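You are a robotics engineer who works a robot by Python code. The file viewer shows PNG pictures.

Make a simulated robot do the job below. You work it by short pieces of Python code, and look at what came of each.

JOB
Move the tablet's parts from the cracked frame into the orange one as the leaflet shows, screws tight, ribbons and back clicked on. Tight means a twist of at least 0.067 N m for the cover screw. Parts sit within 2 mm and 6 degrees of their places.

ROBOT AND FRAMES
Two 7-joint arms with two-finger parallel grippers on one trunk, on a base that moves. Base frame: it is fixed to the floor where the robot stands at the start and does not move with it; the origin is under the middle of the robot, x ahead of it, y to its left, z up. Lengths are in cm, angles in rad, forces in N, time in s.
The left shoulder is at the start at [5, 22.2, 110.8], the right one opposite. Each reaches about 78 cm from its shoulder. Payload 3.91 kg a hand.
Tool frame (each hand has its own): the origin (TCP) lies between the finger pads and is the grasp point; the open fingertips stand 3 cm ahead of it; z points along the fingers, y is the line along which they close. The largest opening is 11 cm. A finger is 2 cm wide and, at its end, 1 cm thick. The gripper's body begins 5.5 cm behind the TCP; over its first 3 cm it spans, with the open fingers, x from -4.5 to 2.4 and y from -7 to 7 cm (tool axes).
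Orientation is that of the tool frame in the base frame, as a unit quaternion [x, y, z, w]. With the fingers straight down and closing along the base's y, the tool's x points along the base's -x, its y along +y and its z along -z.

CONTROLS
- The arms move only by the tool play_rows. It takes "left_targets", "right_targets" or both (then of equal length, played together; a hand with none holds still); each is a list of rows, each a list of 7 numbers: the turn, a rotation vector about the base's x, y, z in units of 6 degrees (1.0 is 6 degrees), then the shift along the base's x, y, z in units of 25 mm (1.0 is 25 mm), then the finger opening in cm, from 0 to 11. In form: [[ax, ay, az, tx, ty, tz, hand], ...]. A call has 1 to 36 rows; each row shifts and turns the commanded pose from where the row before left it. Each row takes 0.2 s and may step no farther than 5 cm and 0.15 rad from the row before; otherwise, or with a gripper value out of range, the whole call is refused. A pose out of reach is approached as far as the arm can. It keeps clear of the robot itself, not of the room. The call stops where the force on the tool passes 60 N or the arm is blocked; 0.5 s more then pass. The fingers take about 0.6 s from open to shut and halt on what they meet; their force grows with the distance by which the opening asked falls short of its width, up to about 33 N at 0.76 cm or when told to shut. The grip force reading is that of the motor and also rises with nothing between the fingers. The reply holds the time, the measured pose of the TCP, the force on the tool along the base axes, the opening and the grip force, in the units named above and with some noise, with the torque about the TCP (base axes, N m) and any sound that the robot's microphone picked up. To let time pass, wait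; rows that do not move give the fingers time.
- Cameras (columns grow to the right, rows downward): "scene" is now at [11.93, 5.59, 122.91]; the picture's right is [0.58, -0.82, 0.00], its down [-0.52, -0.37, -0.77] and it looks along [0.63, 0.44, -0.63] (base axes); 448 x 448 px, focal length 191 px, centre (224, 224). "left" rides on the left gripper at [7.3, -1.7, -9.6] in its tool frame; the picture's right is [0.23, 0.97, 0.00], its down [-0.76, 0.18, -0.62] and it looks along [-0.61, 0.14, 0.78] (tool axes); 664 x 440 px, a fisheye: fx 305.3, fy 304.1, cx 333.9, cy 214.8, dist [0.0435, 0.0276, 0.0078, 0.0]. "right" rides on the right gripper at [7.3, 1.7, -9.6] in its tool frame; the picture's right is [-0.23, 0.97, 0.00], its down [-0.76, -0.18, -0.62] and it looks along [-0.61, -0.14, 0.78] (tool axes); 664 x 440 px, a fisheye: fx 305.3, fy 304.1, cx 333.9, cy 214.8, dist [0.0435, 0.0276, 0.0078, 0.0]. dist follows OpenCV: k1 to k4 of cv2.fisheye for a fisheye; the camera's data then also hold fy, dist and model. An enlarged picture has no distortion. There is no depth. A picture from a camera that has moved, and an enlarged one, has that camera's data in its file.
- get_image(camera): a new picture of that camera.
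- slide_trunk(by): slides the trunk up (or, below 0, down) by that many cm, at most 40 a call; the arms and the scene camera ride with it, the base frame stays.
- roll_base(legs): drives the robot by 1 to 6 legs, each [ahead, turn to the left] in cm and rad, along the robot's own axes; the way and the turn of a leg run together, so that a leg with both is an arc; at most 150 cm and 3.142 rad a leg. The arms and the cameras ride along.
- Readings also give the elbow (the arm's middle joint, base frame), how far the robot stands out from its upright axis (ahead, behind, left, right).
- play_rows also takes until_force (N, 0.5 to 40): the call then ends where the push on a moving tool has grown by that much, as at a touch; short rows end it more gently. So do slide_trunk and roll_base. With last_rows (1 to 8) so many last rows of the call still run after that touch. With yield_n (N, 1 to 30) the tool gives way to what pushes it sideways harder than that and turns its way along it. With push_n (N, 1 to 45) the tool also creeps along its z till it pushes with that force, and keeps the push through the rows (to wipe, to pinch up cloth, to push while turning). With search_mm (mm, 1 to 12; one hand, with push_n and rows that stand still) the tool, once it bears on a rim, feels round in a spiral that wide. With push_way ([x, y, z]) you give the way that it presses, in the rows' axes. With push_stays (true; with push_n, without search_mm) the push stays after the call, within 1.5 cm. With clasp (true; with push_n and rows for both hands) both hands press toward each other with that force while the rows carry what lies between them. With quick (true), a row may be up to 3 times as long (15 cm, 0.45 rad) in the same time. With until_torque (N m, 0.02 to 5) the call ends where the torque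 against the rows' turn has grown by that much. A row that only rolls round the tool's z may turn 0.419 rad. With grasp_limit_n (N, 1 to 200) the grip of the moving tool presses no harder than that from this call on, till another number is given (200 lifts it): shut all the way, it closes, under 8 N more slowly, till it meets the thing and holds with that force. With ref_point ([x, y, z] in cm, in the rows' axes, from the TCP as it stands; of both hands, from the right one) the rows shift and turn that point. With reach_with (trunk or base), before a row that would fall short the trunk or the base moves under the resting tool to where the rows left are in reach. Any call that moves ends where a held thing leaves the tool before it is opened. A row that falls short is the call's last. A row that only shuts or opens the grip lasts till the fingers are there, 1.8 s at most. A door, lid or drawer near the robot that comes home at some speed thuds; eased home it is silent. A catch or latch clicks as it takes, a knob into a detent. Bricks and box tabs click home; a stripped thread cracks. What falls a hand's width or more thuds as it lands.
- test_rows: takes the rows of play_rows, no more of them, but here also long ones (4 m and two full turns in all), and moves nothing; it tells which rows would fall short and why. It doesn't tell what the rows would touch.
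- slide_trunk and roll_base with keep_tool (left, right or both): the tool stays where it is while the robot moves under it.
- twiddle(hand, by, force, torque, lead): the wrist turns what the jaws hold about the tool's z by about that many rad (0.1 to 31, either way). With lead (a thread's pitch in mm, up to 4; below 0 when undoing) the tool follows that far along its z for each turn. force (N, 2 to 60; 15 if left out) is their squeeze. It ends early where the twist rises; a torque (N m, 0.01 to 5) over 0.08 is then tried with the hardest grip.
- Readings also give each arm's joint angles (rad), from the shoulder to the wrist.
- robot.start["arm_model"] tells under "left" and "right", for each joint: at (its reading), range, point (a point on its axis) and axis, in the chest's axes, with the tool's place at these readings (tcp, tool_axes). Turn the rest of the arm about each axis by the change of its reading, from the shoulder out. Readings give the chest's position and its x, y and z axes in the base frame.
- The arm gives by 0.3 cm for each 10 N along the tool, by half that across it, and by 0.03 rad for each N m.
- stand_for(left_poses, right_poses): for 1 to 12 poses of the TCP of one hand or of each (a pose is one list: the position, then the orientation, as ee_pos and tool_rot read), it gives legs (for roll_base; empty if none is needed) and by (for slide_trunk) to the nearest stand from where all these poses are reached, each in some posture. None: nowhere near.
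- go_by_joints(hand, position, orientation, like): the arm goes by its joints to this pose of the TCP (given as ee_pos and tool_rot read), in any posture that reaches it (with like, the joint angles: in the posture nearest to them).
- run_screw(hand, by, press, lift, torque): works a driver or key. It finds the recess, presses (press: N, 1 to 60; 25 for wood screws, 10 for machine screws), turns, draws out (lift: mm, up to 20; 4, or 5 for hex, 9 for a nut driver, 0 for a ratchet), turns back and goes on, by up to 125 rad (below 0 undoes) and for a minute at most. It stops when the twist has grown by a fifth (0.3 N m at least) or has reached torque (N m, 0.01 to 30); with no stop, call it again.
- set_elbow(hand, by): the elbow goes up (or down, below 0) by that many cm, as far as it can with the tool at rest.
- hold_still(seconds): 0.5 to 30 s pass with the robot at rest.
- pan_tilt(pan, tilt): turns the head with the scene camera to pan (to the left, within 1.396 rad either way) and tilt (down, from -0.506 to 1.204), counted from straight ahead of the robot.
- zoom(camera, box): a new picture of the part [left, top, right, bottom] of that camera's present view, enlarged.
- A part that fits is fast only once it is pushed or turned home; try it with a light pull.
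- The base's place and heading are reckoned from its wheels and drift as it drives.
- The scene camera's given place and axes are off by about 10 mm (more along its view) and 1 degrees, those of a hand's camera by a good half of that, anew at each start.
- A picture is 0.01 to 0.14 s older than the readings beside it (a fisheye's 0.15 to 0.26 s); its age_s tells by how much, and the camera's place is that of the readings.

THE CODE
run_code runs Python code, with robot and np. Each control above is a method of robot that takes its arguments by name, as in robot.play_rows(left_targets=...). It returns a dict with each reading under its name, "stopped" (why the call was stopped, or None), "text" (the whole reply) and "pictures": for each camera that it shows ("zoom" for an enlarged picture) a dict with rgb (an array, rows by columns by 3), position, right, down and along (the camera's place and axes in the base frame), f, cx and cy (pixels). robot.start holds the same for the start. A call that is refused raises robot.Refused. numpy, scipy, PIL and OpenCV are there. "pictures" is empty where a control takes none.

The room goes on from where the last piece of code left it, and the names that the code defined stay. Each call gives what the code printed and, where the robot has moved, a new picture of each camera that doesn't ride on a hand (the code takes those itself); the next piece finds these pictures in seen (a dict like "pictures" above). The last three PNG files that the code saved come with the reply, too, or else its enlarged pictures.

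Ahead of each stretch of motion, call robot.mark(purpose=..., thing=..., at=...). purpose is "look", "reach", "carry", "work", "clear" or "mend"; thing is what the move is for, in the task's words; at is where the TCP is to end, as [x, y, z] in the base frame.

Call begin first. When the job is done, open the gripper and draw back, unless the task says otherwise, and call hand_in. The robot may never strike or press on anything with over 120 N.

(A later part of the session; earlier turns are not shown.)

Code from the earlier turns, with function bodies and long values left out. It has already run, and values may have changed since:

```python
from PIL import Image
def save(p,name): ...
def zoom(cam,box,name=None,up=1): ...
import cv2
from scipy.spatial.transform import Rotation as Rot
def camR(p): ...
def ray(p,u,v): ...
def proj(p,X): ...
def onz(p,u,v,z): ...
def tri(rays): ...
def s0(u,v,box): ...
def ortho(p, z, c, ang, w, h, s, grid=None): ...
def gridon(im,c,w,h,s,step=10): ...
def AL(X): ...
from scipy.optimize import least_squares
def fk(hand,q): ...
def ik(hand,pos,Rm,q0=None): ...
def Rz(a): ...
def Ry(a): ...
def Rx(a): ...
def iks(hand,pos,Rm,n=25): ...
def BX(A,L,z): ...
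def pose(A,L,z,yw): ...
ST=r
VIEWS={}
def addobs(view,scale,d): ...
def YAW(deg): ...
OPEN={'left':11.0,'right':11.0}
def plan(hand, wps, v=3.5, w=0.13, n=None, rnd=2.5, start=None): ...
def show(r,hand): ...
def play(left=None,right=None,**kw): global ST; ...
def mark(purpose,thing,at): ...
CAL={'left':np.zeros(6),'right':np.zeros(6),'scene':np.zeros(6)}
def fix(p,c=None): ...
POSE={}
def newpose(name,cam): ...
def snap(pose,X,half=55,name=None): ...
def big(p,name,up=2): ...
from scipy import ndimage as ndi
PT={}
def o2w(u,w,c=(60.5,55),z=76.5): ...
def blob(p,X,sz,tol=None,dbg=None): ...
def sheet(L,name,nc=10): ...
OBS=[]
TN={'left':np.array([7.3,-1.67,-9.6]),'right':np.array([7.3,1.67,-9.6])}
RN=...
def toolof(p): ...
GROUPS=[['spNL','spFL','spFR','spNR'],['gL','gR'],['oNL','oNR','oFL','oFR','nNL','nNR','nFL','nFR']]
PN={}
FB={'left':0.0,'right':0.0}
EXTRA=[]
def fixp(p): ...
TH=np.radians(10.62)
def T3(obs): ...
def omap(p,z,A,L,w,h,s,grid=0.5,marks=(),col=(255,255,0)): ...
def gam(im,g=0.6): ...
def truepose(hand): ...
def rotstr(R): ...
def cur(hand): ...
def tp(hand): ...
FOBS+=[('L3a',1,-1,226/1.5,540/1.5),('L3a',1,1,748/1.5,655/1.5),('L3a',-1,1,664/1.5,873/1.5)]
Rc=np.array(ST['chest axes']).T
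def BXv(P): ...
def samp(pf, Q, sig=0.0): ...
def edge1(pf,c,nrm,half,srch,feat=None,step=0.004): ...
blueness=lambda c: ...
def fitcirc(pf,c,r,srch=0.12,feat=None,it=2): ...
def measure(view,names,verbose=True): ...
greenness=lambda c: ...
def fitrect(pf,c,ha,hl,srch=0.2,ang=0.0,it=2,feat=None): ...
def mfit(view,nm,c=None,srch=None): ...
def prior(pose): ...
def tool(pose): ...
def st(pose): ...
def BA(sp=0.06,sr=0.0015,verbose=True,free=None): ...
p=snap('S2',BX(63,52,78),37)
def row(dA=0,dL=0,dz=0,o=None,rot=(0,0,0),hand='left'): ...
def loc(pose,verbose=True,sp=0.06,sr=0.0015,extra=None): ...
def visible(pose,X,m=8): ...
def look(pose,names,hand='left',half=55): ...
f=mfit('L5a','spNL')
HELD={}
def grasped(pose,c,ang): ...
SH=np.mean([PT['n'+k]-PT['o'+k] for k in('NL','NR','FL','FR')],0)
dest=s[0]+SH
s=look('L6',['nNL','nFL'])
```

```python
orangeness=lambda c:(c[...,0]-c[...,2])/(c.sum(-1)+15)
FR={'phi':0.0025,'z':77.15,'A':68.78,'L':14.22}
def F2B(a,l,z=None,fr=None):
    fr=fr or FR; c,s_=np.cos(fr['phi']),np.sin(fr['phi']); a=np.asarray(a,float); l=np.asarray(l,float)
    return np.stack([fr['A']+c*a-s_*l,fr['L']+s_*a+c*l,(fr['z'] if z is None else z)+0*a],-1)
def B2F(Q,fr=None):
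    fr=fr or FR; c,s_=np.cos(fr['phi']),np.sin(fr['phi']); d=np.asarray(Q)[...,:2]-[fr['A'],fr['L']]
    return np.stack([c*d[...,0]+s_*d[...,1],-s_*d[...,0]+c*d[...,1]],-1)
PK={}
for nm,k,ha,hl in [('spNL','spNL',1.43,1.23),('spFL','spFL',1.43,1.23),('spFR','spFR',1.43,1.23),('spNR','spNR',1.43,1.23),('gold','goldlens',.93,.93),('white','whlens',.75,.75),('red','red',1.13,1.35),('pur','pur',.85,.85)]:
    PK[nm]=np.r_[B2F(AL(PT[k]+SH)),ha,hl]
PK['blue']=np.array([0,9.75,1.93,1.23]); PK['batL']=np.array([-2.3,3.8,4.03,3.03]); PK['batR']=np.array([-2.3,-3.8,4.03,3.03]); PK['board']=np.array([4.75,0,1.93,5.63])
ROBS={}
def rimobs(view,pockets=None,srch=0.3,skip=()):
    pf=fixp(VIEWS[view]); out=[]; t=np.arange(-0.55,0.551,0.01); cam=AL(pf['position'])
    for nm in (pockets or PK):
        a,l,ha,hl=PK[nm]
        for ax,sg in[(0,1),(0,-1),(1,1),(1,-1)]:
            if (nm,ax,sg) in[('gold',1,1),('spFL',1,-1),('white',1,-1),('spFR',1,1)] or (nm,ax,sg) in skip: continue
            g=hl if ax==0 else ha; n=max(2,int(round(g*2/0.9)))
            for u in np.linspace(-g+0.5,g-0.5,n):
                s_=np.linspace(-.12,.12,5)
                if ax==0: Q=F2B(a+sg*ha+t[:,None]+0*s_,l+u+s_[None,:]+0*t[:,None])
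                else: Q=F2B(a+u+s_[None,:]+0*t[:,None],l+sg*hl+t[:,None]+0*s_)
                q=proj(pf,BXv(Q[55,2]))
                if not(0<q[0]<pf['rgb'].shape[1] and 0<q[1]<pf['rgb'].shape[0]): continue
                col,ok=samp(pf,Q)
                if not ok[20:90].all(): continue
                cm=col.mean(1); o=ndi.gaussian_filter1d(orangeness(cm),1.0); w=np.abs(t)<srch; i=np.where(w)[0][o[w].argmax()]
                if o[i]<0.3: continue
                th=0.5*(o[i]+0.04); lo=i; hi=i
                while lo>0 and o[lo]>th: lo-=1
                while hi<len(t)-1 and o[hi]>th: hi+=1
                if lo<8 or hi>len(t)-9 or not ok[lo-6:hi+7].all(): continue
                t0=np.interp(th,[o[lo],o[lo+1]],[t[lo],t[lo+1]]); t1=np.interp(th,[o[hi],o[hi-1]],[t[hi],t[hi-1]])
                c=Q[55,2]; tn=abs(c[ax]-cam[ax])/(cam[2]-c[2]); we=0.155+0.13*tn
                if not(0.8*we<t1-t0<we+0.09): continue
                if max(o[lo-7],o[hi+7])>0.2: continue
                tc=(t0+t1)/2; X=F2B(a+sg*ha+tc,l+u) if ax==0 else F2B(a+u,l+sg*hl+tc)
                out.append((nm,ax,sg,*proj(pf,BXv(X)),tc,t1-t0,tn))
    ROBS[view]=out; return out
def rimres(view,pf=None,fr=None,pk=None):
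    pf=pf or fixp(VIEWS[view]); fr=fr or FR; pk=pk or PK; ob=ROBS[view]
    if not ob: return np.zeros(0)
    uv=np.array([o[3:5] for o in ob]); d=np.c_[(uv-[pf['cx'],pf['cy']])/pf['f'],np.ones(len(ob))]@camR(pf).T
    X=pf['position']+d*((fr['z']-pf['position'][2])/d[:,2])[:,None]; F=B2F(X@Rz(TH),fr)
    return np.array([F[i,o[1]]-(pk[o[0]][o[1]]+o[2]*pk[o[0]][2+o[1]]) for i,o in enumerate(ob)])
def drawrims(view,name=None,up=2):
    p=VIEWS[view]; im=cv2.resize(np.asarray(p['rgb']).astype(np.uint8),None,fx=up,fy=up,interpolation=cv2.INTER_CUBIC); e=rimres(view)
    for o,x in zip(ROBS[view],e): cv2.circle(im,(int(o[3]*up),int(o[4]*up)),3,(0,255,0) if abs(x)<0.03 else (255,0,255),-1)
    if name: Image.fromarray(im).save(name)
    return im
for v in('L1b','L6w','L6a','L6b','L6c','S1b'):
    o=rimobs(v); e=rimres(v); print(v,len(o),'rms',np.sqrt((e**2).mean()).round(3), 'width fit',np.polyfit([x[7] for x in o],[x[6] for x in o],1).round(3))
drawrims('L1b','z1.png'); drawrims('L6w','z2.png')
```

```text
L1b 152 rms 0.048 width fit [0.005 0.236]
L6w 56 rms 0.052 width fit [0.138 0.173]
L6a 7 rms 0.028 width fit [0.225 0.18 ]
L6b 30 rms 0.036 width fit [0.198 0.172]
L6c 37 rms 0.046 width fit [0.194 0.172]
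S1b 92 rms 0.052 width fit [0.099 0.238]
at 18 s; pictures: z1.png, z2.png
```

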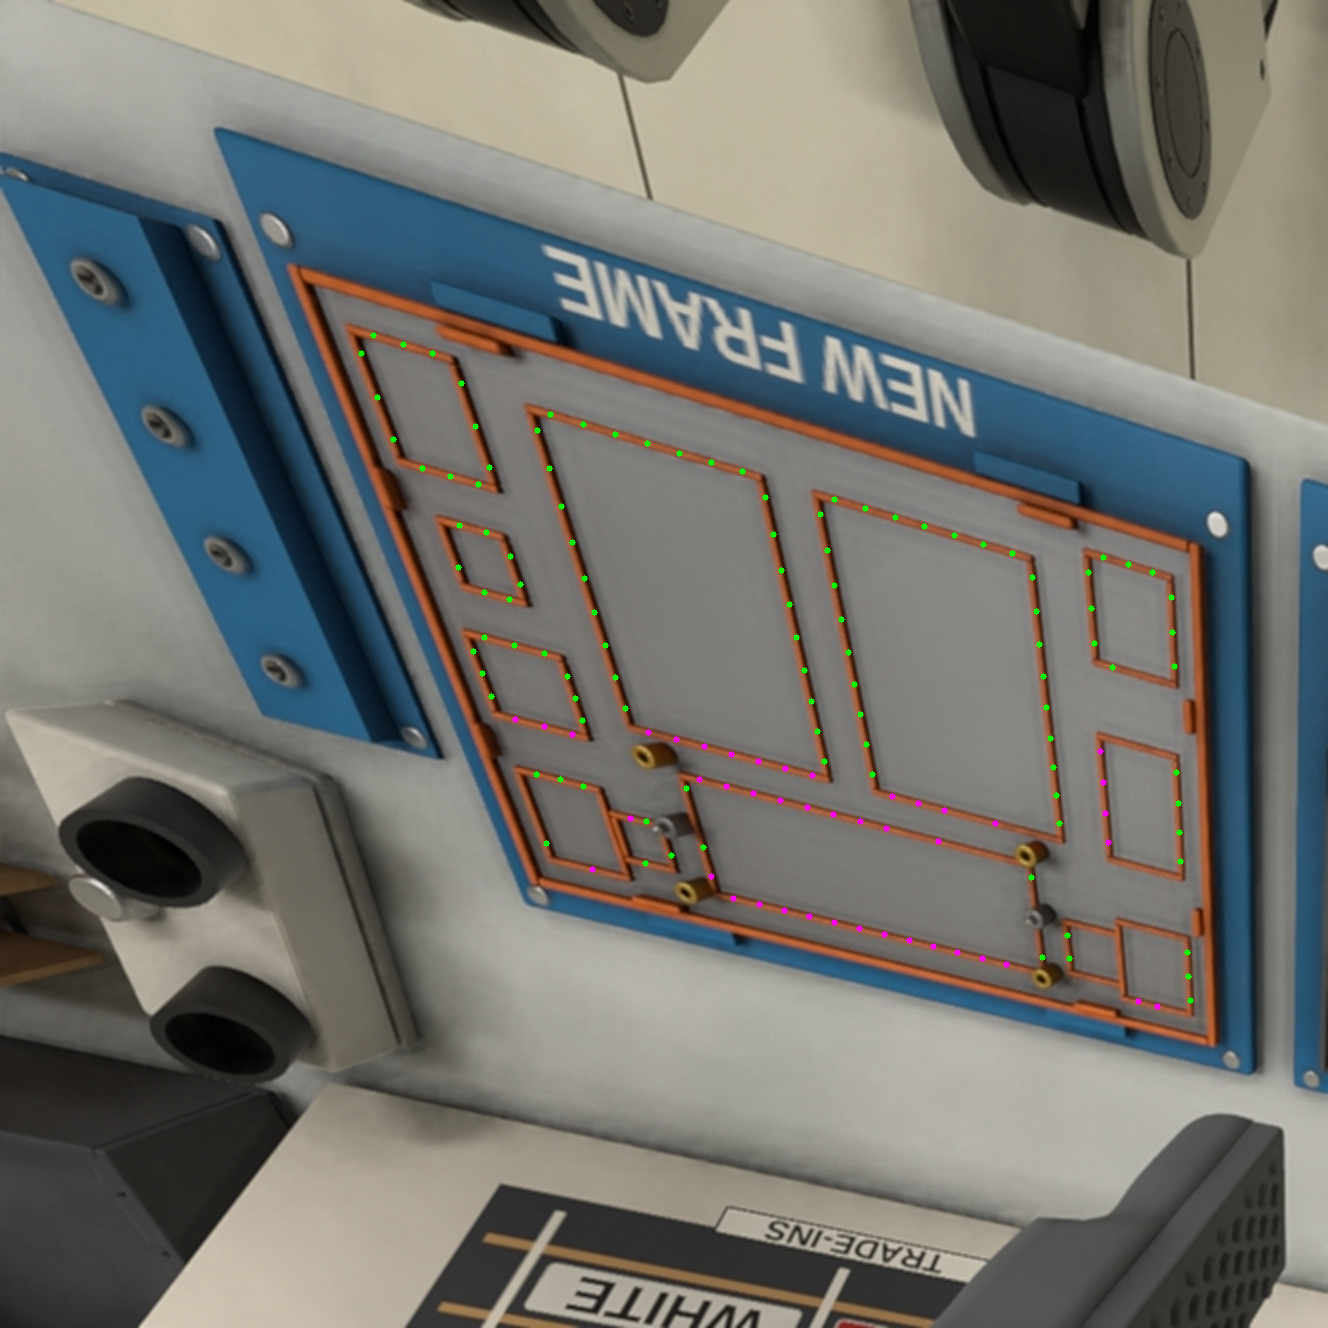

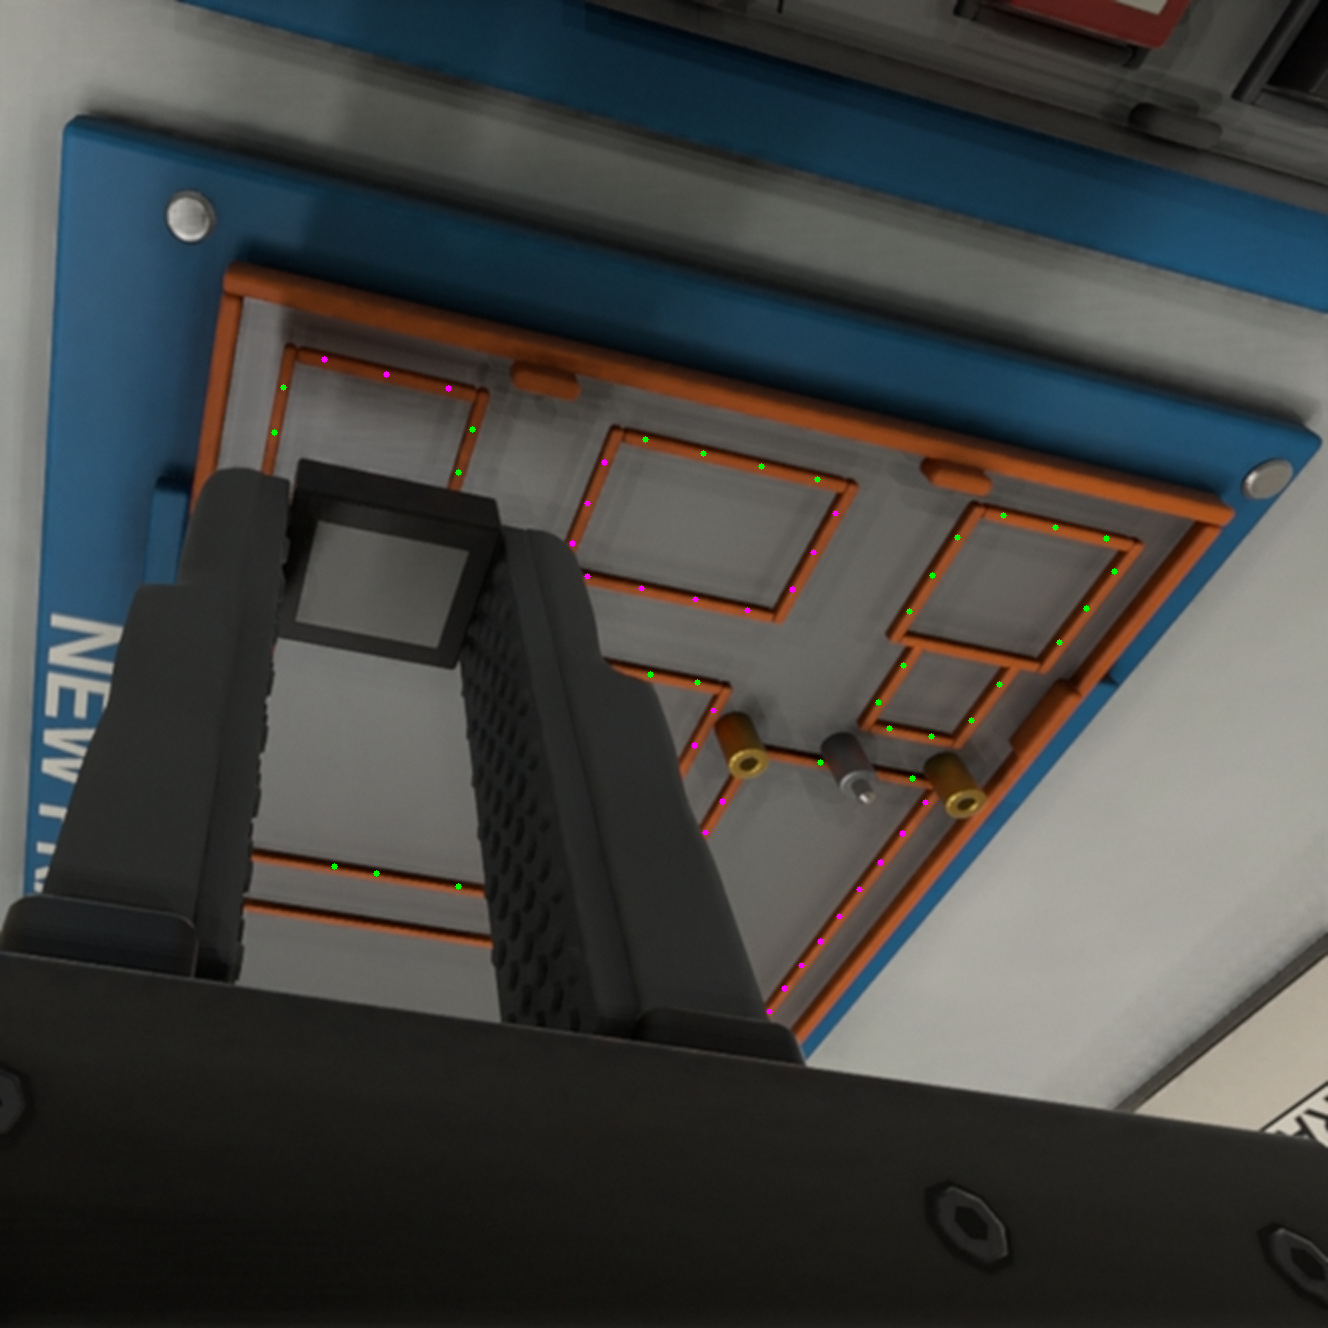

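```python
import time
def BA(sp=0.07,sr=0.0015,verbose=True,nfev=12):
    t0=time.time()
    names=sorted({o[1] for o in OBS}); rv=[v for v in ROBS if len(ROBS[v])]; poses=sorted({VIEWS[o[0]]['pose'] for o in OBS}|{VIEWS[v]['pose'] for v in rv}); cams=['left','right','scene']; pks=list(PK)
    PR=np.array([prior(p) for p in poses]); n1=18+3*len(names); n2=n1+6*len(poses)
    x0=np.r_[np.concatenate([CAL[c] for c in cams]),np.concatenate([PT[n] for n in names]),np.concatenate([PN.get(p,PR[i]) for i,p in enumerate(poses)]),FB['left'],FB['right'],FR['phi'],FR['z'],np.concatenate([PK[k] for k in pks])]
    ni={n:i for i,n in enumerate(names)}; pi={n:i for i,n in enumerate(poses)}
    views=sorted({o[0] for o in OBS}); byv={v:[o for o in OBS if o[0]==v] for v in views}
    base={v:(np.array(VIEWS[v]['position']),camR(VIEWS[v])) for v in set(views)|{f[0] for f in FOBS}|set(rv)}
    # flat arrays
    def flat(L):
        V=[VIEWS[v] for v,_,_ in L]
        return np.array([base[v][0] for v,_,_ in L]),np.array([base[v][1] for v,_,_ in L]),np.array([cams.index(p['cam']) for p in V]),np.array([pi[p['pose']] for p in V]),np.array([[(u-p['cx'])/p['f'],(w-p['cy'])/p['f'],1] for p,(_,u,w) in zip(V,L)])
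    O1=flat([(o[0],o[2],o[3]) for o in OBS]); I1=np.array([ni[o[1]] for o in OBS]); S1_=np.array([(0.02 if o[1] in GROUPS[2] else 0.008)*(2.5 if VIEWS[o[0]]['cam']=='scene' else 1) for o in OBS])
    RO=[(v,o) for v in rv for o in ROBS[v]]; O2=flat([(v,o[3],o[4]) for v,o in RO]); K2=np.array([pks.index(o[0]) for v,o in RO]); AX=np.array([o[1] for v,o in RO]); SGN=np.array([o[2] for v,o in RO]); S2_=np.array([0.05 if VIEWS[v]['cam']=='scene' else 0.02 for v,o in RO])
    X0=np.array([PT[n] for n in names]); K0=np.array([PK[k] for k in pks]); RT=Rz(TH)
    def f(x,rep=False):
        C=x[:18].reshape(3,6); X=x[18:n1].reshape(-1,3); D=x[n1:n2].reshape(-1,6); fb={'left':x[n2],'right':x[n2+1]}; fr=dict(FR,phi=x[n2+2],z=x[n2+3]); K=x[n2+4:].reshape(-1,4)
        RC=Rot.from_rotvec(C[:,3:]).as_matrix(); RDs=Rot.from_rotvec(D[:,3:]).as_matrix(); res=[]
        def rays(O):
            o,R,ci,pj,d=O; return o+np.einsum('nij,nj->ni',R,C[ci,:3])+D[pj,:3],RDs[pj]@R@RC[ci],d
        o,R,d=rays(O1); c=np.einsum('ni,nij->nj',X[I1]-o,R); e=c[:,:2]-d[:,:2]*c[:,2:]; res.append((e/S1_[:,None]).ravel())
        if rep:
            for ob,ee in zip(OBS,e):
                if np.abs(ee).max()>0.03: print('  ',ob[:2],(10*ee).round(2))
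        o,R,d=rays(O2); d=np.einsum('nij,nj->ni',R,d); F=B2F((o+d*((fr['z']-o[:,2])/d[:,2])[:,None])@RT,fr); e=F[np.arange(len(F)),AX]-K[K2,AX]-SGN*K[K2,2+AX]; res.append(e/S2_)
        if rep: print('rims rms',{v:round(float(np.sqrt((e[[a==v for a,_ in RO]]**2).mean())),3) for v in rv})
        for v,sx,sy,u,w in FOBS:
            p=VIEWS[v]; h=p['cam']; j=cams.index(h); Xf=np.array([sx*0.98,sy*(POSE[p['pose']]['open']/2+fb[h]),3.0])
            c=(Xf-TN[h]-RN[h]@C[j,:3])@(RN[h]@RC[j]); res.append((c[:2]/c[2]-(np.array([u,w])-[p['cx'],p['cy']])/p['f'])*c[2]/0.025)
        for g in GROUPS:
            z=np.array([X[ni[n],2] for n in g if n in ni])
            if len(z)>1: res.append((z-z.mean())/0.01)
        res.append((C/(np.array([.4,.4,.6,.008,.008,.008])*np.array([[1],[1],[1.8]]))).ravel())
        res.append(((D-PR)/np.array([sp]*3+[sr]*3)).ravel()); res.append(x[n2:n2+2]/0.1)
        res.append(((X-X0)/20).ravel()); res.append(((K-K0)/1).ravel())
        sp_=K[[pks.index(k) for k in('spNL','spFL','spFR','spNR')],2:]; res.append(((sp_-sp_.mean(0))/0.003).ravel())
        sq=K[[pks.index(k) for k in('gold','white','pur')]]; res.append((sq[:,2]-sq[:,3])/0.003)
        return np.concatenate(res)
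    s=least_squares(f,x0,loss='soft_l1',f_scale=2.0,x_scale='jac',max_nfev=nfev); x=s.x
    for i,c in enumerate(cams): CAL[c]=x[6*i:6*i+6].copy()
    for n in names: PT[n]=x[18+3*ni[n]:21+3*ni[n]].copy()
    for n in poses: PN[n]=x[n1+6*pi[n]:n1+6*pi[n]+6].copy()
    FB.update(left=x[n2],right=x[n2+1]); FR.update(phi=x[n2+2],z=x[n2+3])
    for i,k in enumerate(pks): PK[k]=x[n2+4+4*i:n2+8+4*i].copy()
    if verbose:
        f(x,True); sd=np.sqrt(np.diag(np.linalg.inv(s.jac.T@s.jac)))
        for i,c in enumerate(cams): print(c,CAL[c].round(4),'+-',sd[6*i:6*i+6].round(4))
        print('fb',FB,'cost',round(s.cost,1),FR,'t',round(time.time()-t0,1))
        for n in poses: print(n,(PN[n]-PR[pi[n]])[:3].round(3),np.degrees((PN[n]-PR[pi[n]])[3:]).round(3))
        if verbose>1:
            for n in names: print(n,AL(PT[n]).round(3),B2F(AL(PT[n])).round(3))
            for k in pks: print(k,PK[k].round(3))
del ROBS['L6w']
BA(verbose=2)
```

```text
rims rms {'L1b': 0.003, 'L6a': 0.003, 'L6b': 0.008, 'L6c': 0.01, 'S1b': 0.006}
left [-0.206 -0.17   0.511  0.001  0.003  0.   ] +- [0.023 0.02  0.057 0.001 0.002 0.001]
right [-0. -0. -0.  0.  0. -0.] +- [0.4   0.4   0.6   0.008 0.008 0.008]
scene [ 0.398  0.196 -0.502 -0.007  0.004  0.012] +- [0.134 0.124 0.146 0.002 0.002 0.002]
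fb {'left': np.float64(0.0734129452654641), 'right': np.float64(-1.3517455913764415e-20)} cost 31.7 {'phi': np.float64(0.002457360900160457), 'z': np.float64(77.12366291451343), 'A': 68.78, 'L': 14.22} t 0.9
L1 [ 0.008 -0.02  -0.06 ] [-0.003  0.007 -0.032]
L2 [-0.032  0.009 -0.081] [ 0.014  0.061 -0.049]
L3 [0.107 0.105 0.144] [ 0.029 -0.091 -0.006]
L4 [-0.016  0.014 -0.061] [-0.001  0.03   0.003]
L5 [-0.028 -0.032 -0.049] [ 0.014  0.017 -0.01 ]
L6 [-0.022 -0.061  0.291] [-0.057 -0.02   0.147]
S1 [ 0.001 -0.004  0.001] [-0.001  0.004 -0.007]
gL [63.505 46.079 77.74 ] [-5.197 31.872]
gR [63.525 38.479 77.738] [-5.196 24.271]
goldlens [74.257 49.909 78.092] [ 5.564 35.675]
nFL [77.397 26.714 76.735] [ 8.648 12.473]
nFR [77.456  1.912 76.733] [  8.646 -12.329]
nNL [60.213 26.672 76.734] [-8.536 12.473]
nNR [60.263  1.853 76.734] [ -8.548 -12.346]
oFL [77.343 54.723 76.735] [ 8.663 40.482]
oFR [77.398 29.906 76.734] [ 8.656 15.664]
oNL [60.134 54.685 76.732] [-8.547 40.486]
oNR [60.2   29.857 76.734] [-8.542 15.658]
pur [66.796 32.584 77.824] [-1.939 18.369]
red [70.092 32.592 77.838] [ 1.357 18.368]
spFL [74.249 52.106 77.941] [ 5.562 37.872]
spFR [74.296 32.502 77.94 ] [ 5.561 18.269]
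spNL [63.243 52.075 77.942] [-5.444 37.869]
spNR [63.295 32.474 77.939] [-5.441 18.267]
whlens [74.291 34.704 77.992] [ 5.561 20.471]
spNL [-5.436  9.871  1.441  1.242]
spFL [5.571 9.866 1.441 1.242]
spFR [ 5.573 -9.735  1.441  1.242]
spNR [-5.438 -9.736  1.441  1.242]
gold [5.57  7.667 0.941 0.941]
white [ 5.574 -7.537  0.742  0.742]
red [ 1.367 -9.636  1.141  1.341]
pur [-1.934 -9.636  0.84   0.84 ]
blue [0.072 9.77  1.936 1.241]
batL [-2.234  3.866  4.043  3.041]
batR [-2.234 -3.736  4.044  3.04 ]
board [4.872 0.059 1.94  5.638]
at 18 s; pictures: none, as the robot has not moved
```

```python
c=F2B(0.067,0.066); FR['A'],FR['L']=float(c[0]),float(c[1])
PK.update({k:np.array(v,float) for k,v in dict(spNL=(-5.5,9.8,1.44,1.24),spFL=(5.5,9.8,1.44,1.24),spFR=(5.5,-9.8,1.44,1.24),spNR=(-5.5,-9.8,1.44,1.24),gold=(5.5,7.6,.94,.94),white=(5.5,-7.6,.74,.74),red=(1.3,-9.7,1.14,1.34),pur=(-2,-9.7,.84,.84),blue=(0,9.7,1.94,1.24),batL=(-2.3,3.8,4.04,3.04),batR=(-2.3,-3.8,4.04,3.04),board=(4.8,0,1.94,5.64)).items()})
print({v:np.abs(rimres(v)).max().round(3) for v in ROBS})
def W(a,l,z): return BXv(F2B(a,l,z))
def FF(X): q=AL(X); return np.r_[B2F(q),q[2]]
PHI=np.degrees(FR['phi'])
def st(pose):
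    p,R=tool(pose); print(pose,'tip(frame)',FF(p+3*R[:,2]).round(3),'rot',rotstr(R)); return p,R,0
FILLED=set()
def look(pose,names=(),rims=(),hand='left',half=55,verbose=True,pockets=None):
    newpose(pose,hand); PN[pose]=prior(pose)+LASTD[hand]
    vs=[]
    for nm in names:
        if visible(pose,PT[nm]): snap(pose,PT[nm],half,pose+nm); measure(pose+nm,[nm],verbose=False)
    for i,(a,l) in enumerate(rims):
        snap(pose,W(a,l,77.1),70,pose+'r%d'%i); vs.append(pose+'r%d'%i)
    pks=pockets or [k for k in PK if k not in FILLED]
    for it in range(2 if vs else 1):
        for v in vs: rimobs(v,pks,srch=0.3 if it==0 else 0.12)
        s=loc(pose,verbose=verbose and (it==1 or not vs),vs=vs)
        if it==0:
            for nm in names:
                if pose+nm in VIEWS: measure(pose+nm,[nm],verbose=False)
    LASTD[hand]=np.r_[(PN[pose]-prior(pose))[:3]*0.7,0,0,0]
    return s
def loc(pose,verbose=True,sp=0.15,sr=0.002,vs=()):
    obs=[o for o in OBS if VIEWS[o[0]]['pose']==pose]; pr=prior(pose)
    def f(d):
        PN[pose]=d; res=[(d-pr)/np.array([sp]*3+[sr]*3)]
        for v,nm,u,w in obs:
            pf=fixp(VIEWS[v]); c=(PT[nm]-pf['position'])@camR(pf); res.append((c[:2]-(np.array([u,w])-[pf['cx'],pf['cy']])/pf['f']*c[2])/(0.02 if nm in GROUPS[2] else 0.008))
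        for v in vs: res.append(rimres(v)/0.015)
        return np.concatenate(res)
    s=least_squares(f,PN[pose],loss='soft_l1',f_scale=1.5,x_scale=[1,1,1,.05,.05,.05]); PN[pose]=s.x
    if not verbose: p,R=tool(pose); return p,R,0
    e=np.abs(s.fun[6:]); print('loc',pose,[o[1] for o in obs],'rim pts',sum(len(ROBS[v]) for v in vs),'shift',(s.x-pr)[:3].round(2),'res med/max',(np.median(e).round(1),e.max().round(1)) if len(e) else None)
    return st(pose)
LASTD={'left':np.r_[(PN['L6']-prior('L6'))[:3]*0.7,0,0,0],'right':np.zeros(6)}
def heldnow(pose,nm,half=60,update=True):
    p,R=tool(pose); X=p+R@HELD['p']; snap(pose,X,half,pose+'h'); f=mfit(pose+'h',nm,AL(X))
    if f is None: print('held mark not found'); return FF(X)
    ang=f[3] if len(f)>2 else None
    print('held: pred',FF(X).round(3),'seen',FF(BXv(f[0])).round(3),'size',np.round(f[1:3],3),'ang',None if ang is None else round(np.degrees(ang)-PHI,2))
    if update:
        HELD['p']=R.T@(BXv(f[0])-p)
        if ang is not None: HELD['yaw']=np.degrees(ang)-rotstr(R)[2]
    return FF(BXv(f[0]))
def goal(a,l,z,R=None):
    R=YAW(PHI-HELD.get('yaw',90)) if R is None else R
    return W(a,l,z)-R@HELD['p'],R
s=st('L6'); heldnow('L6','spNL')
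g,R=goal(-5.5,9.8,77.94+0.5)
r=play(plan('left',[(g,R,None)],v=1.2,start=s))
s=look('L7',['nNL'],[(0,9.7),(5,8),(-5.5,9.8)]); heldnow('L7','spNL'); big(VIEWS['L7h'],'z1.png',1.5)
```

```text
{'L1b': np.float64(0.016), 'L6a': np.float64(0.012), 'L6b': np.float64(0.036), 'L6c': np.float64(0.058), 'S1b': np.float64(0.018)}
L6 tip(frame) [-5.332  9.69  80.309] rot [  0.04   0.02 -89.88]
held: pred [-5.334  9.738 80.829] seen [-5.336  9.739 80.829] size [0.941 0.741] ang 0.28
left t 18.9 AL [63.23 23.81 80.6 ] rot [  0.11  -0.14 -90.07] F [1.7, 0.2, 1.7] T [0.01, -0.06, 0.04] open 2.55 grip 9.6 stop None
   >> left joints allow a turn about the tool's z of: [2.443, -3.84]
loc L7 ['nNL'] rim pts 64 shift [ 0.01 -0.07  0.36] res med/max (np.float64(0.1), np.float64(3.6))
L7 tip(frame) [-5.597  9.57  78.   ] rot [  0.15   0.01 -89.99]
held: pred [-5.601  9.618 78.519] seen [-5.6    9.615 78.519] size [0.943 0.74 ] ang 0.08
at 19 s; pictures: scene, z1.png
```

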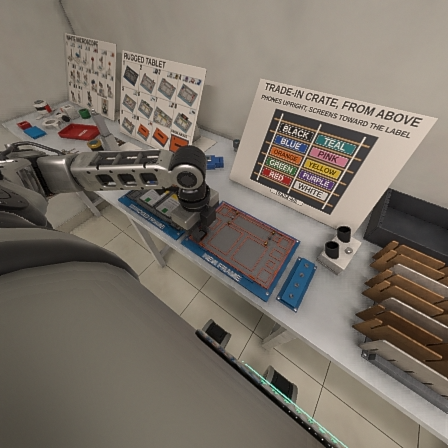

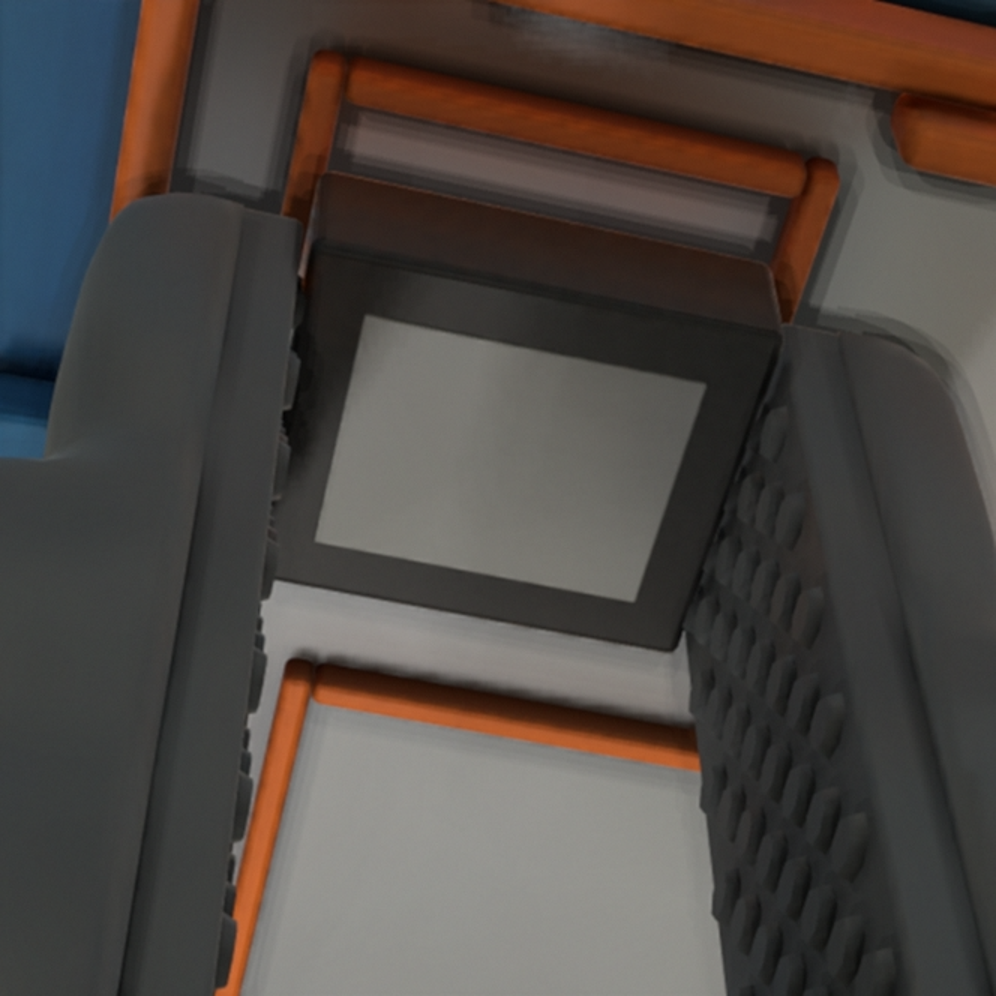

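```python
g,R=goal(-5.5,9.8,77.94+0.33)
rows=plan('left',[(g,R,None)],v=1.2,start=s); print(np.round(rows,3))
r=play(rows)
s=look('L8',['nNL'],[(0,9.7),(5,8),(-5.5,9.8)]); heldnow('L8','spNL'); big(VIEWS['L8h'],'z1.png',1)
print(POSE['L7']['q'],POSE['L8']['q'])
```

```text
[[-0.02   0.012 -0.014  0.027  0.082 -0.1    0.   ]]
left t 19.3 AL [63.17 24.09 80.46] rot [  0.11  -0.14 -90.07] F [2.5, -0.3, 3.5] T [-0.01, 0.02, -0.02] open 2.55 grip 9.7 stop None
   >> left joints allow a turn about the tool's z of: [2.443, -3.84]
loc L8 ['nNL'] rim pts 55 shift [ 0.03 -0.2   0.11] res med/max (np.float64(0.1), np.float64(3.6))
L8 tip(frame) [-5.596  9.636 77.576] rot [  0.12  -0.08 -90.06]
held: pred [-5.6    9.682 78.096] seen [-5.602  9.683 78.096] size [0.943 0.741] ang 0.07
[0.506, 1.141, -0.827, 2.278, 1.108, -1.609, -0.625] [0.504, 1.141, -0.827, 2.267, 1.108, -1.604, -0.634]
at 19 s; pictures: scene, z1.png
```

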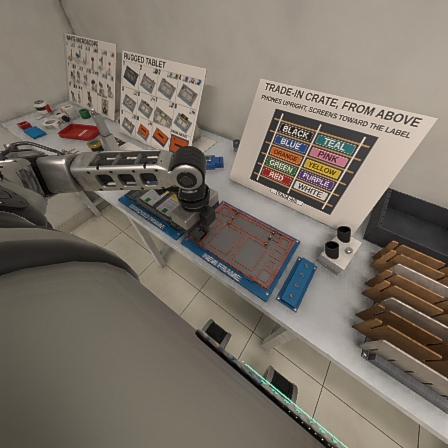

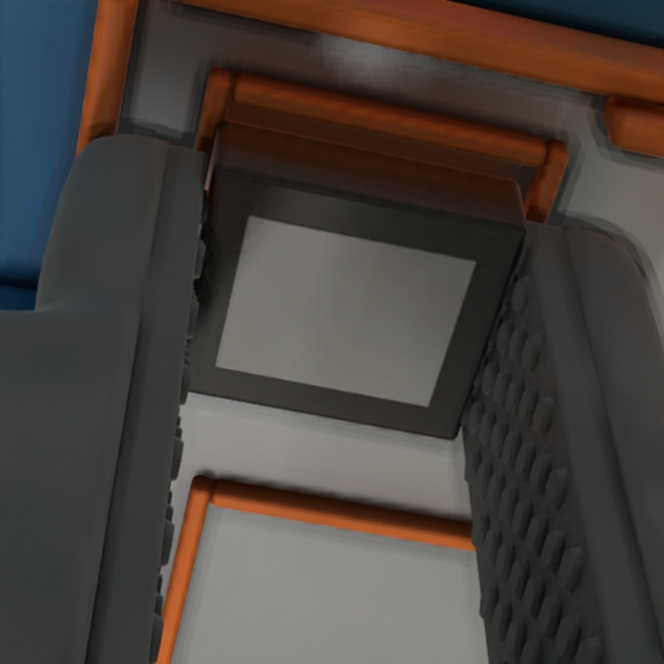

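```python
def wait(t=0.5,hand='left'):
    global ST
    ST=robot.hold_still(seconds=t); show(ST,hand)
wait()
s=look('L9',['nNL'],[(0,9.7),(5,8),(-5.5,9.8)]); heldnow('L9','spNL'); big(VIEWS['L9h'],'z1.png',1)
for k in ('L6','L7','L8','L9'):
    P=POSE[k]; pf,Rf,_=fk('left',P['q']); print(k,'fk',FF(np.array([33.0,3.47,110.9])+Rc@pf),'read',FF(P['pos']),'cam',FF(toolof(P['full'])[0]),'vis',FF(tool(k)[0]),P['full']['age_s'])
```

```text
left t 19.8 AL [63.17 24.09 80.46] rot [ -0.01  -0.13 -90.  ] F [1.8, -1.0, 4.7] T [-0.01, 0.05, -0.01] open 2.55 grip 9.6 stop None
loc L9 ['nNL'] rim pts 51 shift [ 0.08 -0.07 -0.05] res med/max (np.float64(0.1), np.float64(3.7))
L9 tip(frame) [-5.54   9.77  77.405] rot [  0.1    0.08 -90.04]
held: pred [-5.545  9.816 77.924] seen [-5.542  9.81  77.924] size [0.943 0.741] ang 0.05
L6 fk [-5.406  9.732 83.222] read [-5.299  9.741 83.03 ] cam [-5.342  9.758 82.991] vis [-5.333  9.688 83.309] 0.212
L7 fk [-5.628  9.614 80.837] read [-5.591  9.542 80.6  ] cam [-5.573  9.697 80.701] vis [-5.601  9.564 81.   ] 0.226
L8 fk [-5.473  9.787 80.644] read [-5.651  9.818 80.46 ] cam [-5.536  9.852 80.482] vis [-5.603  9.635 80.576] 0.208
L9 fk [-5.525  9.78  80.599] read [-5.651  9.818 80.46 ] cam [-5.532  9.847 80.476] vis [-5.541  9.764 80.405] 0.217
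at 20 s; pictures: scene, z1.png
```

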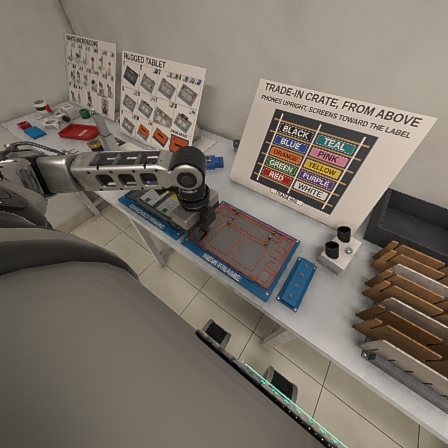

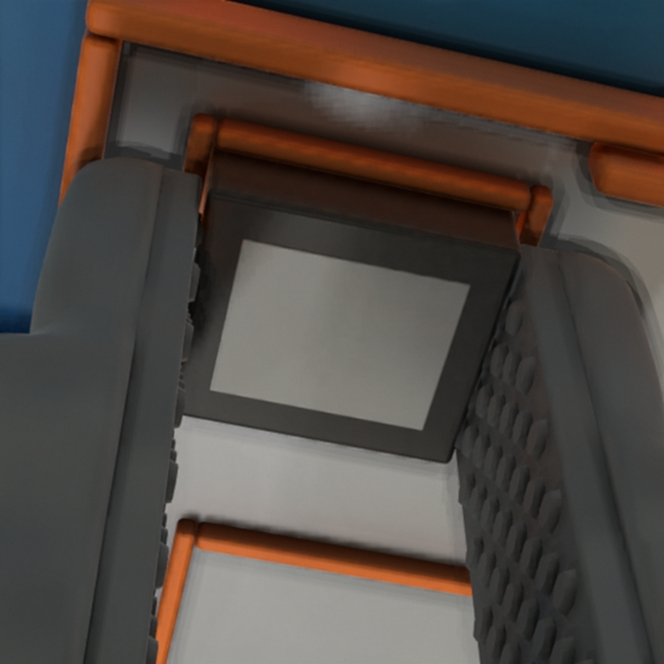

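```python
def still(n=2,o=None,hand='left'): return [[0]*6+[float(OPEN[hand] if o is None else o)] for _ in range(n)]
def settle(rows,n=2): return rows+[[0]*6+[rows[-1][6]] for _ in range(n)]
OLD=28.0
def T(a,l,ztip): return W(a,l,ztip+3.0)
def release(s,o,up=0.08):
    rows=[row(dz=up,o=o),row(o=o)]; OPEN['left']=o
    return rows,(s[0]+[0,0,up],s[1],0)
RA=YAW(-90+PHI)
mark('clear','near-left speaker',s[0]+[0,0,3])
rows,s2=release(s,3.2); play(rows); FILLED.add('spNL')
mark('reach','far-left speaker',T(5.5,9.8+OLD,77.55))
play(settle(plan('left',[(s2[0]+[0,0,3.5],None,None),(T(5.5,9.8+OLD,81),RA,3.4),(T(5.5,9.8+OLD,78.7),RA,None)],start=s2,rnd=2.0)))
LASTD['left']=np.zeros(6)
s=look('L10',['spFL','goldlens','oFL','oNL']); big(snap('L10',PT['spFL'],90),'z1.png',1.5)
newpose('S3','scene'); big(snap('S3',W(-5.5,9.8,77.5),37),'z2.png',2)
```

```text
left t 21.0 AL [63.16 24.09 80.45] rot [ -0.13   0.01 -90.  ] F [0.3, 0.3, 5.5] T [-0.01, 0.11, 0.02] open 3.24 grip 0.0 stop None
   >> left joints allow a turn about the tool's z of: [2.443, -3.84]
left t 24.0 AL [74.58 52.35 81.39] rot [ -0.15  -0.24 -90.07] F [0.0, 0.2, 0.2] T [-0.01, 0.01, 0.02] open 3.46 grip 0.0 stop None
   >> left joints allow a turn about the tool's z of: [1.222, -5.76]
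loc L10 ['spFL', 'goldlens', 'oFL', 'oNL'] rim pts 0 shift [ 0.07  0.02 -0.01] res med/max (np.float64(0.1), np.float64(0.5))
L10 tip(frame) [ 5.904 38.083 78.447] rot [ -0.09  -0.27 -90.15]
at 24 s; pictures: scene, z1.png, z2.png
```

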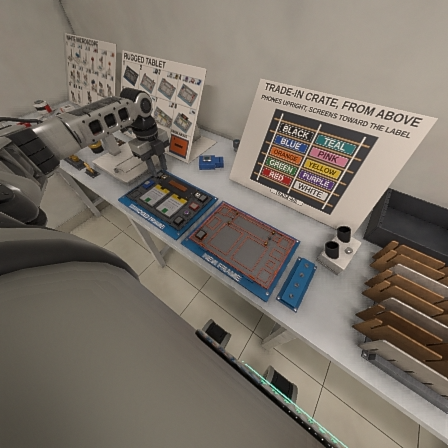

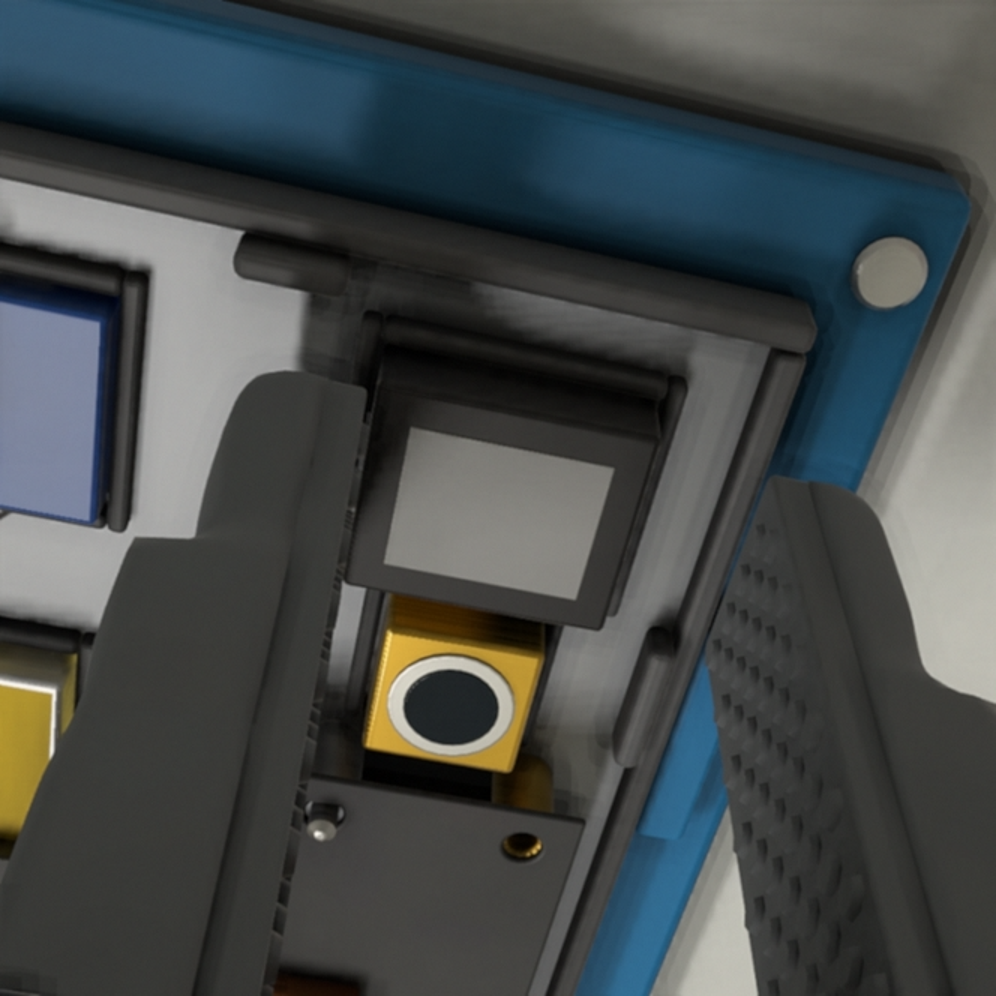

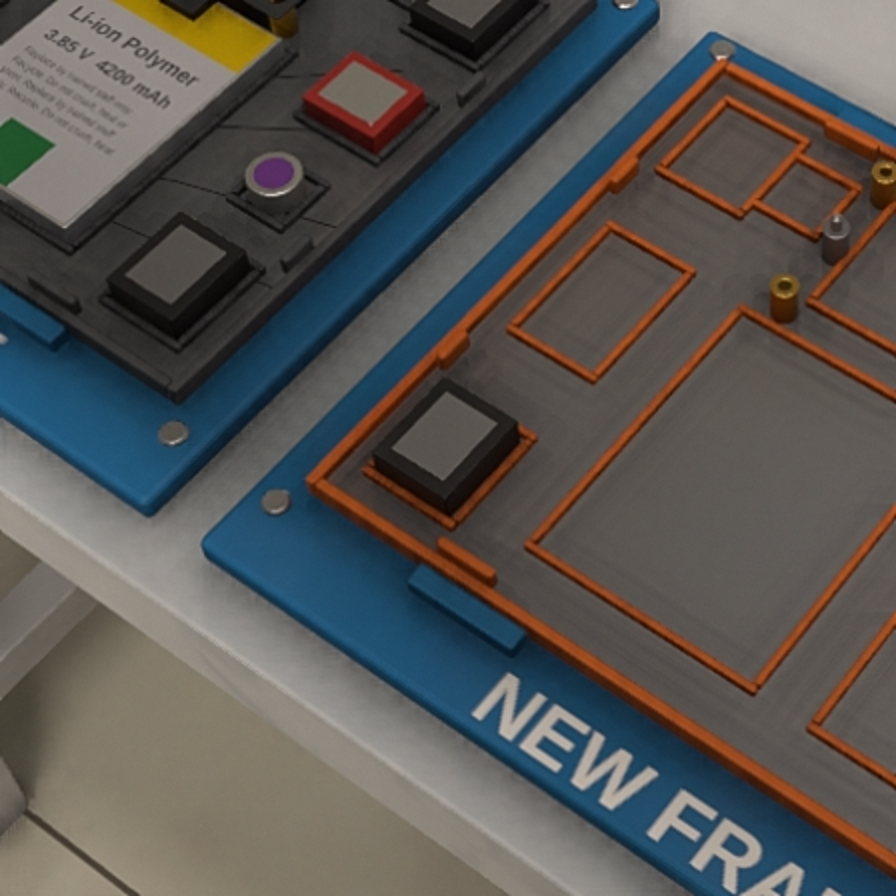

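```python
CMD={'left':[s[0].copy(),s[1].copy()],'right':None}; ELOG=[]
_play=play
def play(left=None,right=None,**kw):
    r=_play(left,right,**kw)
    for h,rows in(('left',left),('right',right)):
        if rows is not None and CMD[h] is not None:
            for x in rows: CMD[h][0]=CMD[h][0]+2.5*np.array(x[3:6]); CMD[h][1]=Rot.from_rotvec(np.radians(6)*np.array(x[:3])).as_matrix()@CMD[h][1]
    return r
def err(s,tag,hand='left'):
    e=AL(s[0]-CMD[hand][0]); w=AL(np.degrees(Rot.from_matrix(s[1]@CMD[hand][1].T).as_rotvec())); ELOG.append((tag,FF(s[0]),e,w)); print('   true-cmd',e.round(2),w.round(2))
play(settle(plan('left',[(T(5.5,9.8+OLD,78.25),RA,None),(T(5.5,9.8+OLD,77.58),RA,None)],v=0.7,rnd=0.2,start=s)))
s=look('L11',['spFL','goldlens','oFL','oNL']); err(s,'L11')
```

```text
left t 25.2 AL [73.81 51.93 80.64] rot [  0.17   0.49 -90.  ] F [0.7, 0.2, -0.2] T [0.01, -0.01, 0.01] open 3.46 grip 0.0 stop None
   >> left joints allow a turn about the tool's z of: [1.222, -4.712]
loc L11 ['spFL', 'goldlens', 'oFL', 'oNL'] rim pts 0 shift [ 0.01  0.01 -0.03] res med/max (np.float64(0.2), np.float64(0.4))
L11 tip(frame) [ 5.139 37.654 77.698] rot [  0.16   0.34 -90.04]
   true-cmd [-0.35 -0.16  0.12] [ 0.32  0.11 -0.18]
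at 25 s; pictures: scene, 143_zoom.png, 144_zoom.png, 145_zoom.png
```

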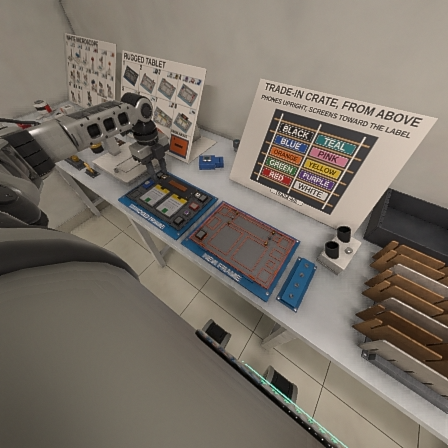

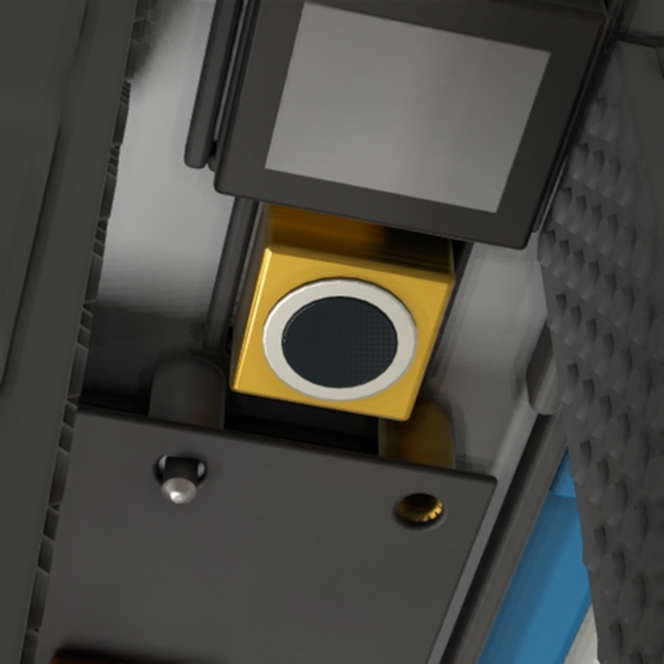

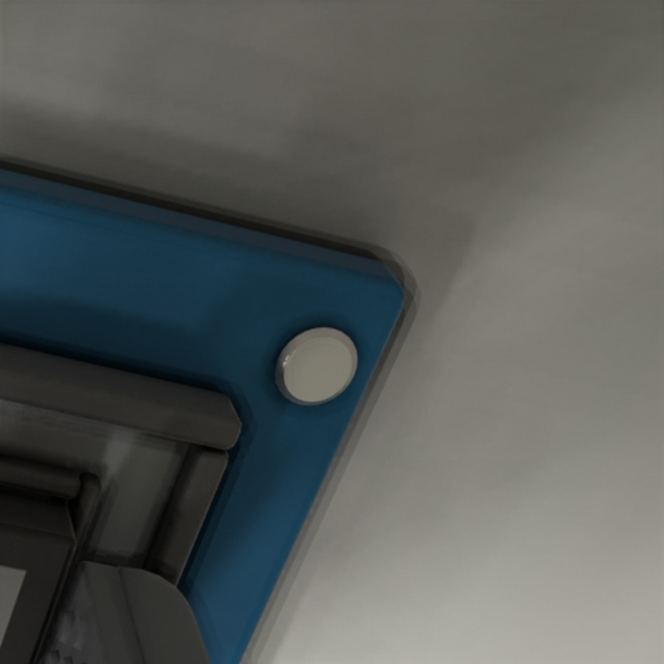

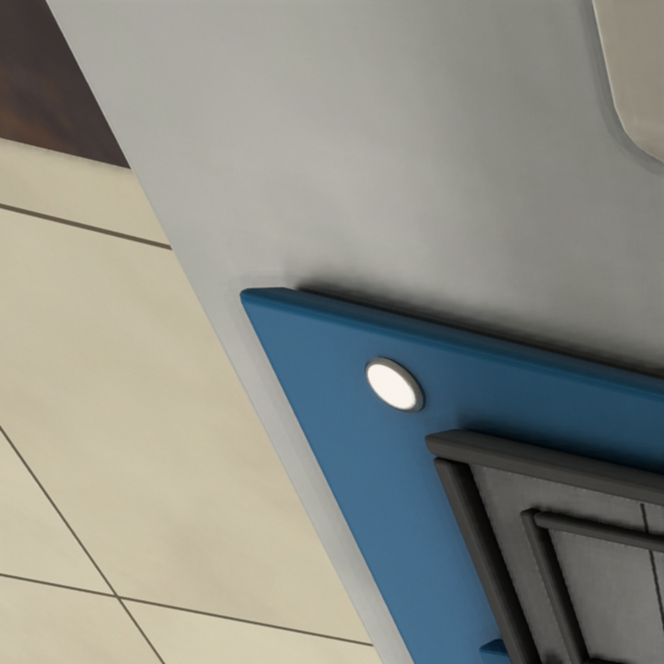

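```python
def cmp(ks):
    for k in ks:
        P=POSE[k]; pf,Rf,_=fk('left',P['q']); print(k,P['q'],'\n   fk',FF(np.array([33.0,3.47,110.9])+Rc@pf).round(2),rotstr(Rc@Rf),'read',FF(P['pos']).round(2),'cam',FF(toolof(P['full'])[0]).round(2),'vis',FF(tool(k)[0]).round(2),rotstr(tool(k)[1]))
cmp(['L4','L5','L9','L10','L11']); print(ST['text'])
```

```text
L4 [0.428, 1.669, -0.899, 1.635, 1.641, -1.098, -1.609] 
   fk [-5.62 38.03 80.66] [ -0.1   -0.12 -90.05] read [-5.65 37.93 80.51] cam [-5.53 38.04 80.46] vis [-5.61 38.   80.42] [ -0.1   -0.11 -90.06]
L5 [0.428, 1.667, -0.895, 1.642, 1.634, -1.101, -1.59] 
   fk [-5.52 37.81 80.69] [ -0.02  -0.08 -89.56] read [-5.52 37.76 80.42] cam [-5.44 37.81 80.53] vis [-5.52 37.76 80.43] [ -0.14  -0.11 -89.64]
L9 [0.504, 1.141, -0.829, 2.267, 1.108, -1.604, -0.634] 
   fk [-5.53  9.78 80.6 ] [ -0.08  -0.04 -90.08] read [-5.65  9.82 80.46] cam [-5.53  9.85 80.48] vis [-5.54  9.76 80.4 ] [  0.1    0.08 -90.04]
L10 [0.707, 1.18, -0.674, 1.208, 1.276, -1.529, -1.702] 
   fk [ 5.9  38.06 81.71] [ -0.04  -0.38 -90.17] read [ 5.82 38.05 81.39] cam [ 5.82 38.14 81.52] vis [ 5.9  38.1  81.45] [ -0.09  -0.27 -90.15]
L11 [0.661, 1.199, -0.675, 1.253, 1.283, -1.503, -1.669] 
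   fk [ 5.12 37.59 80.8 ] [  0.03   0.36 -90.05] read [ 5.06 37.63 80.64] cam [ 5.21 37.65 80.81] vis [ 5.15 37.64 80.7 ] [  0.16   0.34 -90.04]
clock: 25.2
left_ee_pos: [62.98, 64.64, 80.64]
left_tool_rot: [0.639, 0.77, 0.001, -0.004]
left_wrist_force: [0.7, 0.2, -0.2]
left_mean force: [0.41, 0.35, 0.17]
left_torque: [0.01, -0.01, 0.01]
left_opening: 3.46
left_grasp_force: 0.0
left_joint angles: [0.661, 1.199, -0.675, 1.253, 1.283, -1.503, -1.669]
left_elbow: [36.03, 54.83, 102.23]
right_ee_pos: [79.99, -29.71, 100.88]
right_tool_rot: [0.637, 0.771, 0.0, 0.001]
right_wrist_force: [-1.0, -1.3, 0.2]
right_mean force: [-0.01, 0.08, 0.22]
right_torque: [0.04, 0.03, 0.03]
right_opening: 5.98
right_grasp_force: 0.0
right_joint angles: [1.775, 1.368, -1.503, 1.752, -1.48, 1.826, -1.155]
right_elbow: [56.17, -44.06, 112.37]
left joints allow a turn about the tool's z of: [1.222, -4.712]
trunk travel left (down, up): [-34.9, 13.3]
robot x, y, heading: [32.78, 3.47, 0.212]
stands out: [47.7, 29.3, 63.7, 56.8]
chest position: [32.97, 3.39, 110.8]
chest axes: [[0.9786, 0.2057, 0.0], [-0.2057, 0.9786, 0.0], [0.0, 0.0, 1.0]]
head pan, tilt: [0.62, 0.92]
at 25 s; pictures: none, as the robot has not moved
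```

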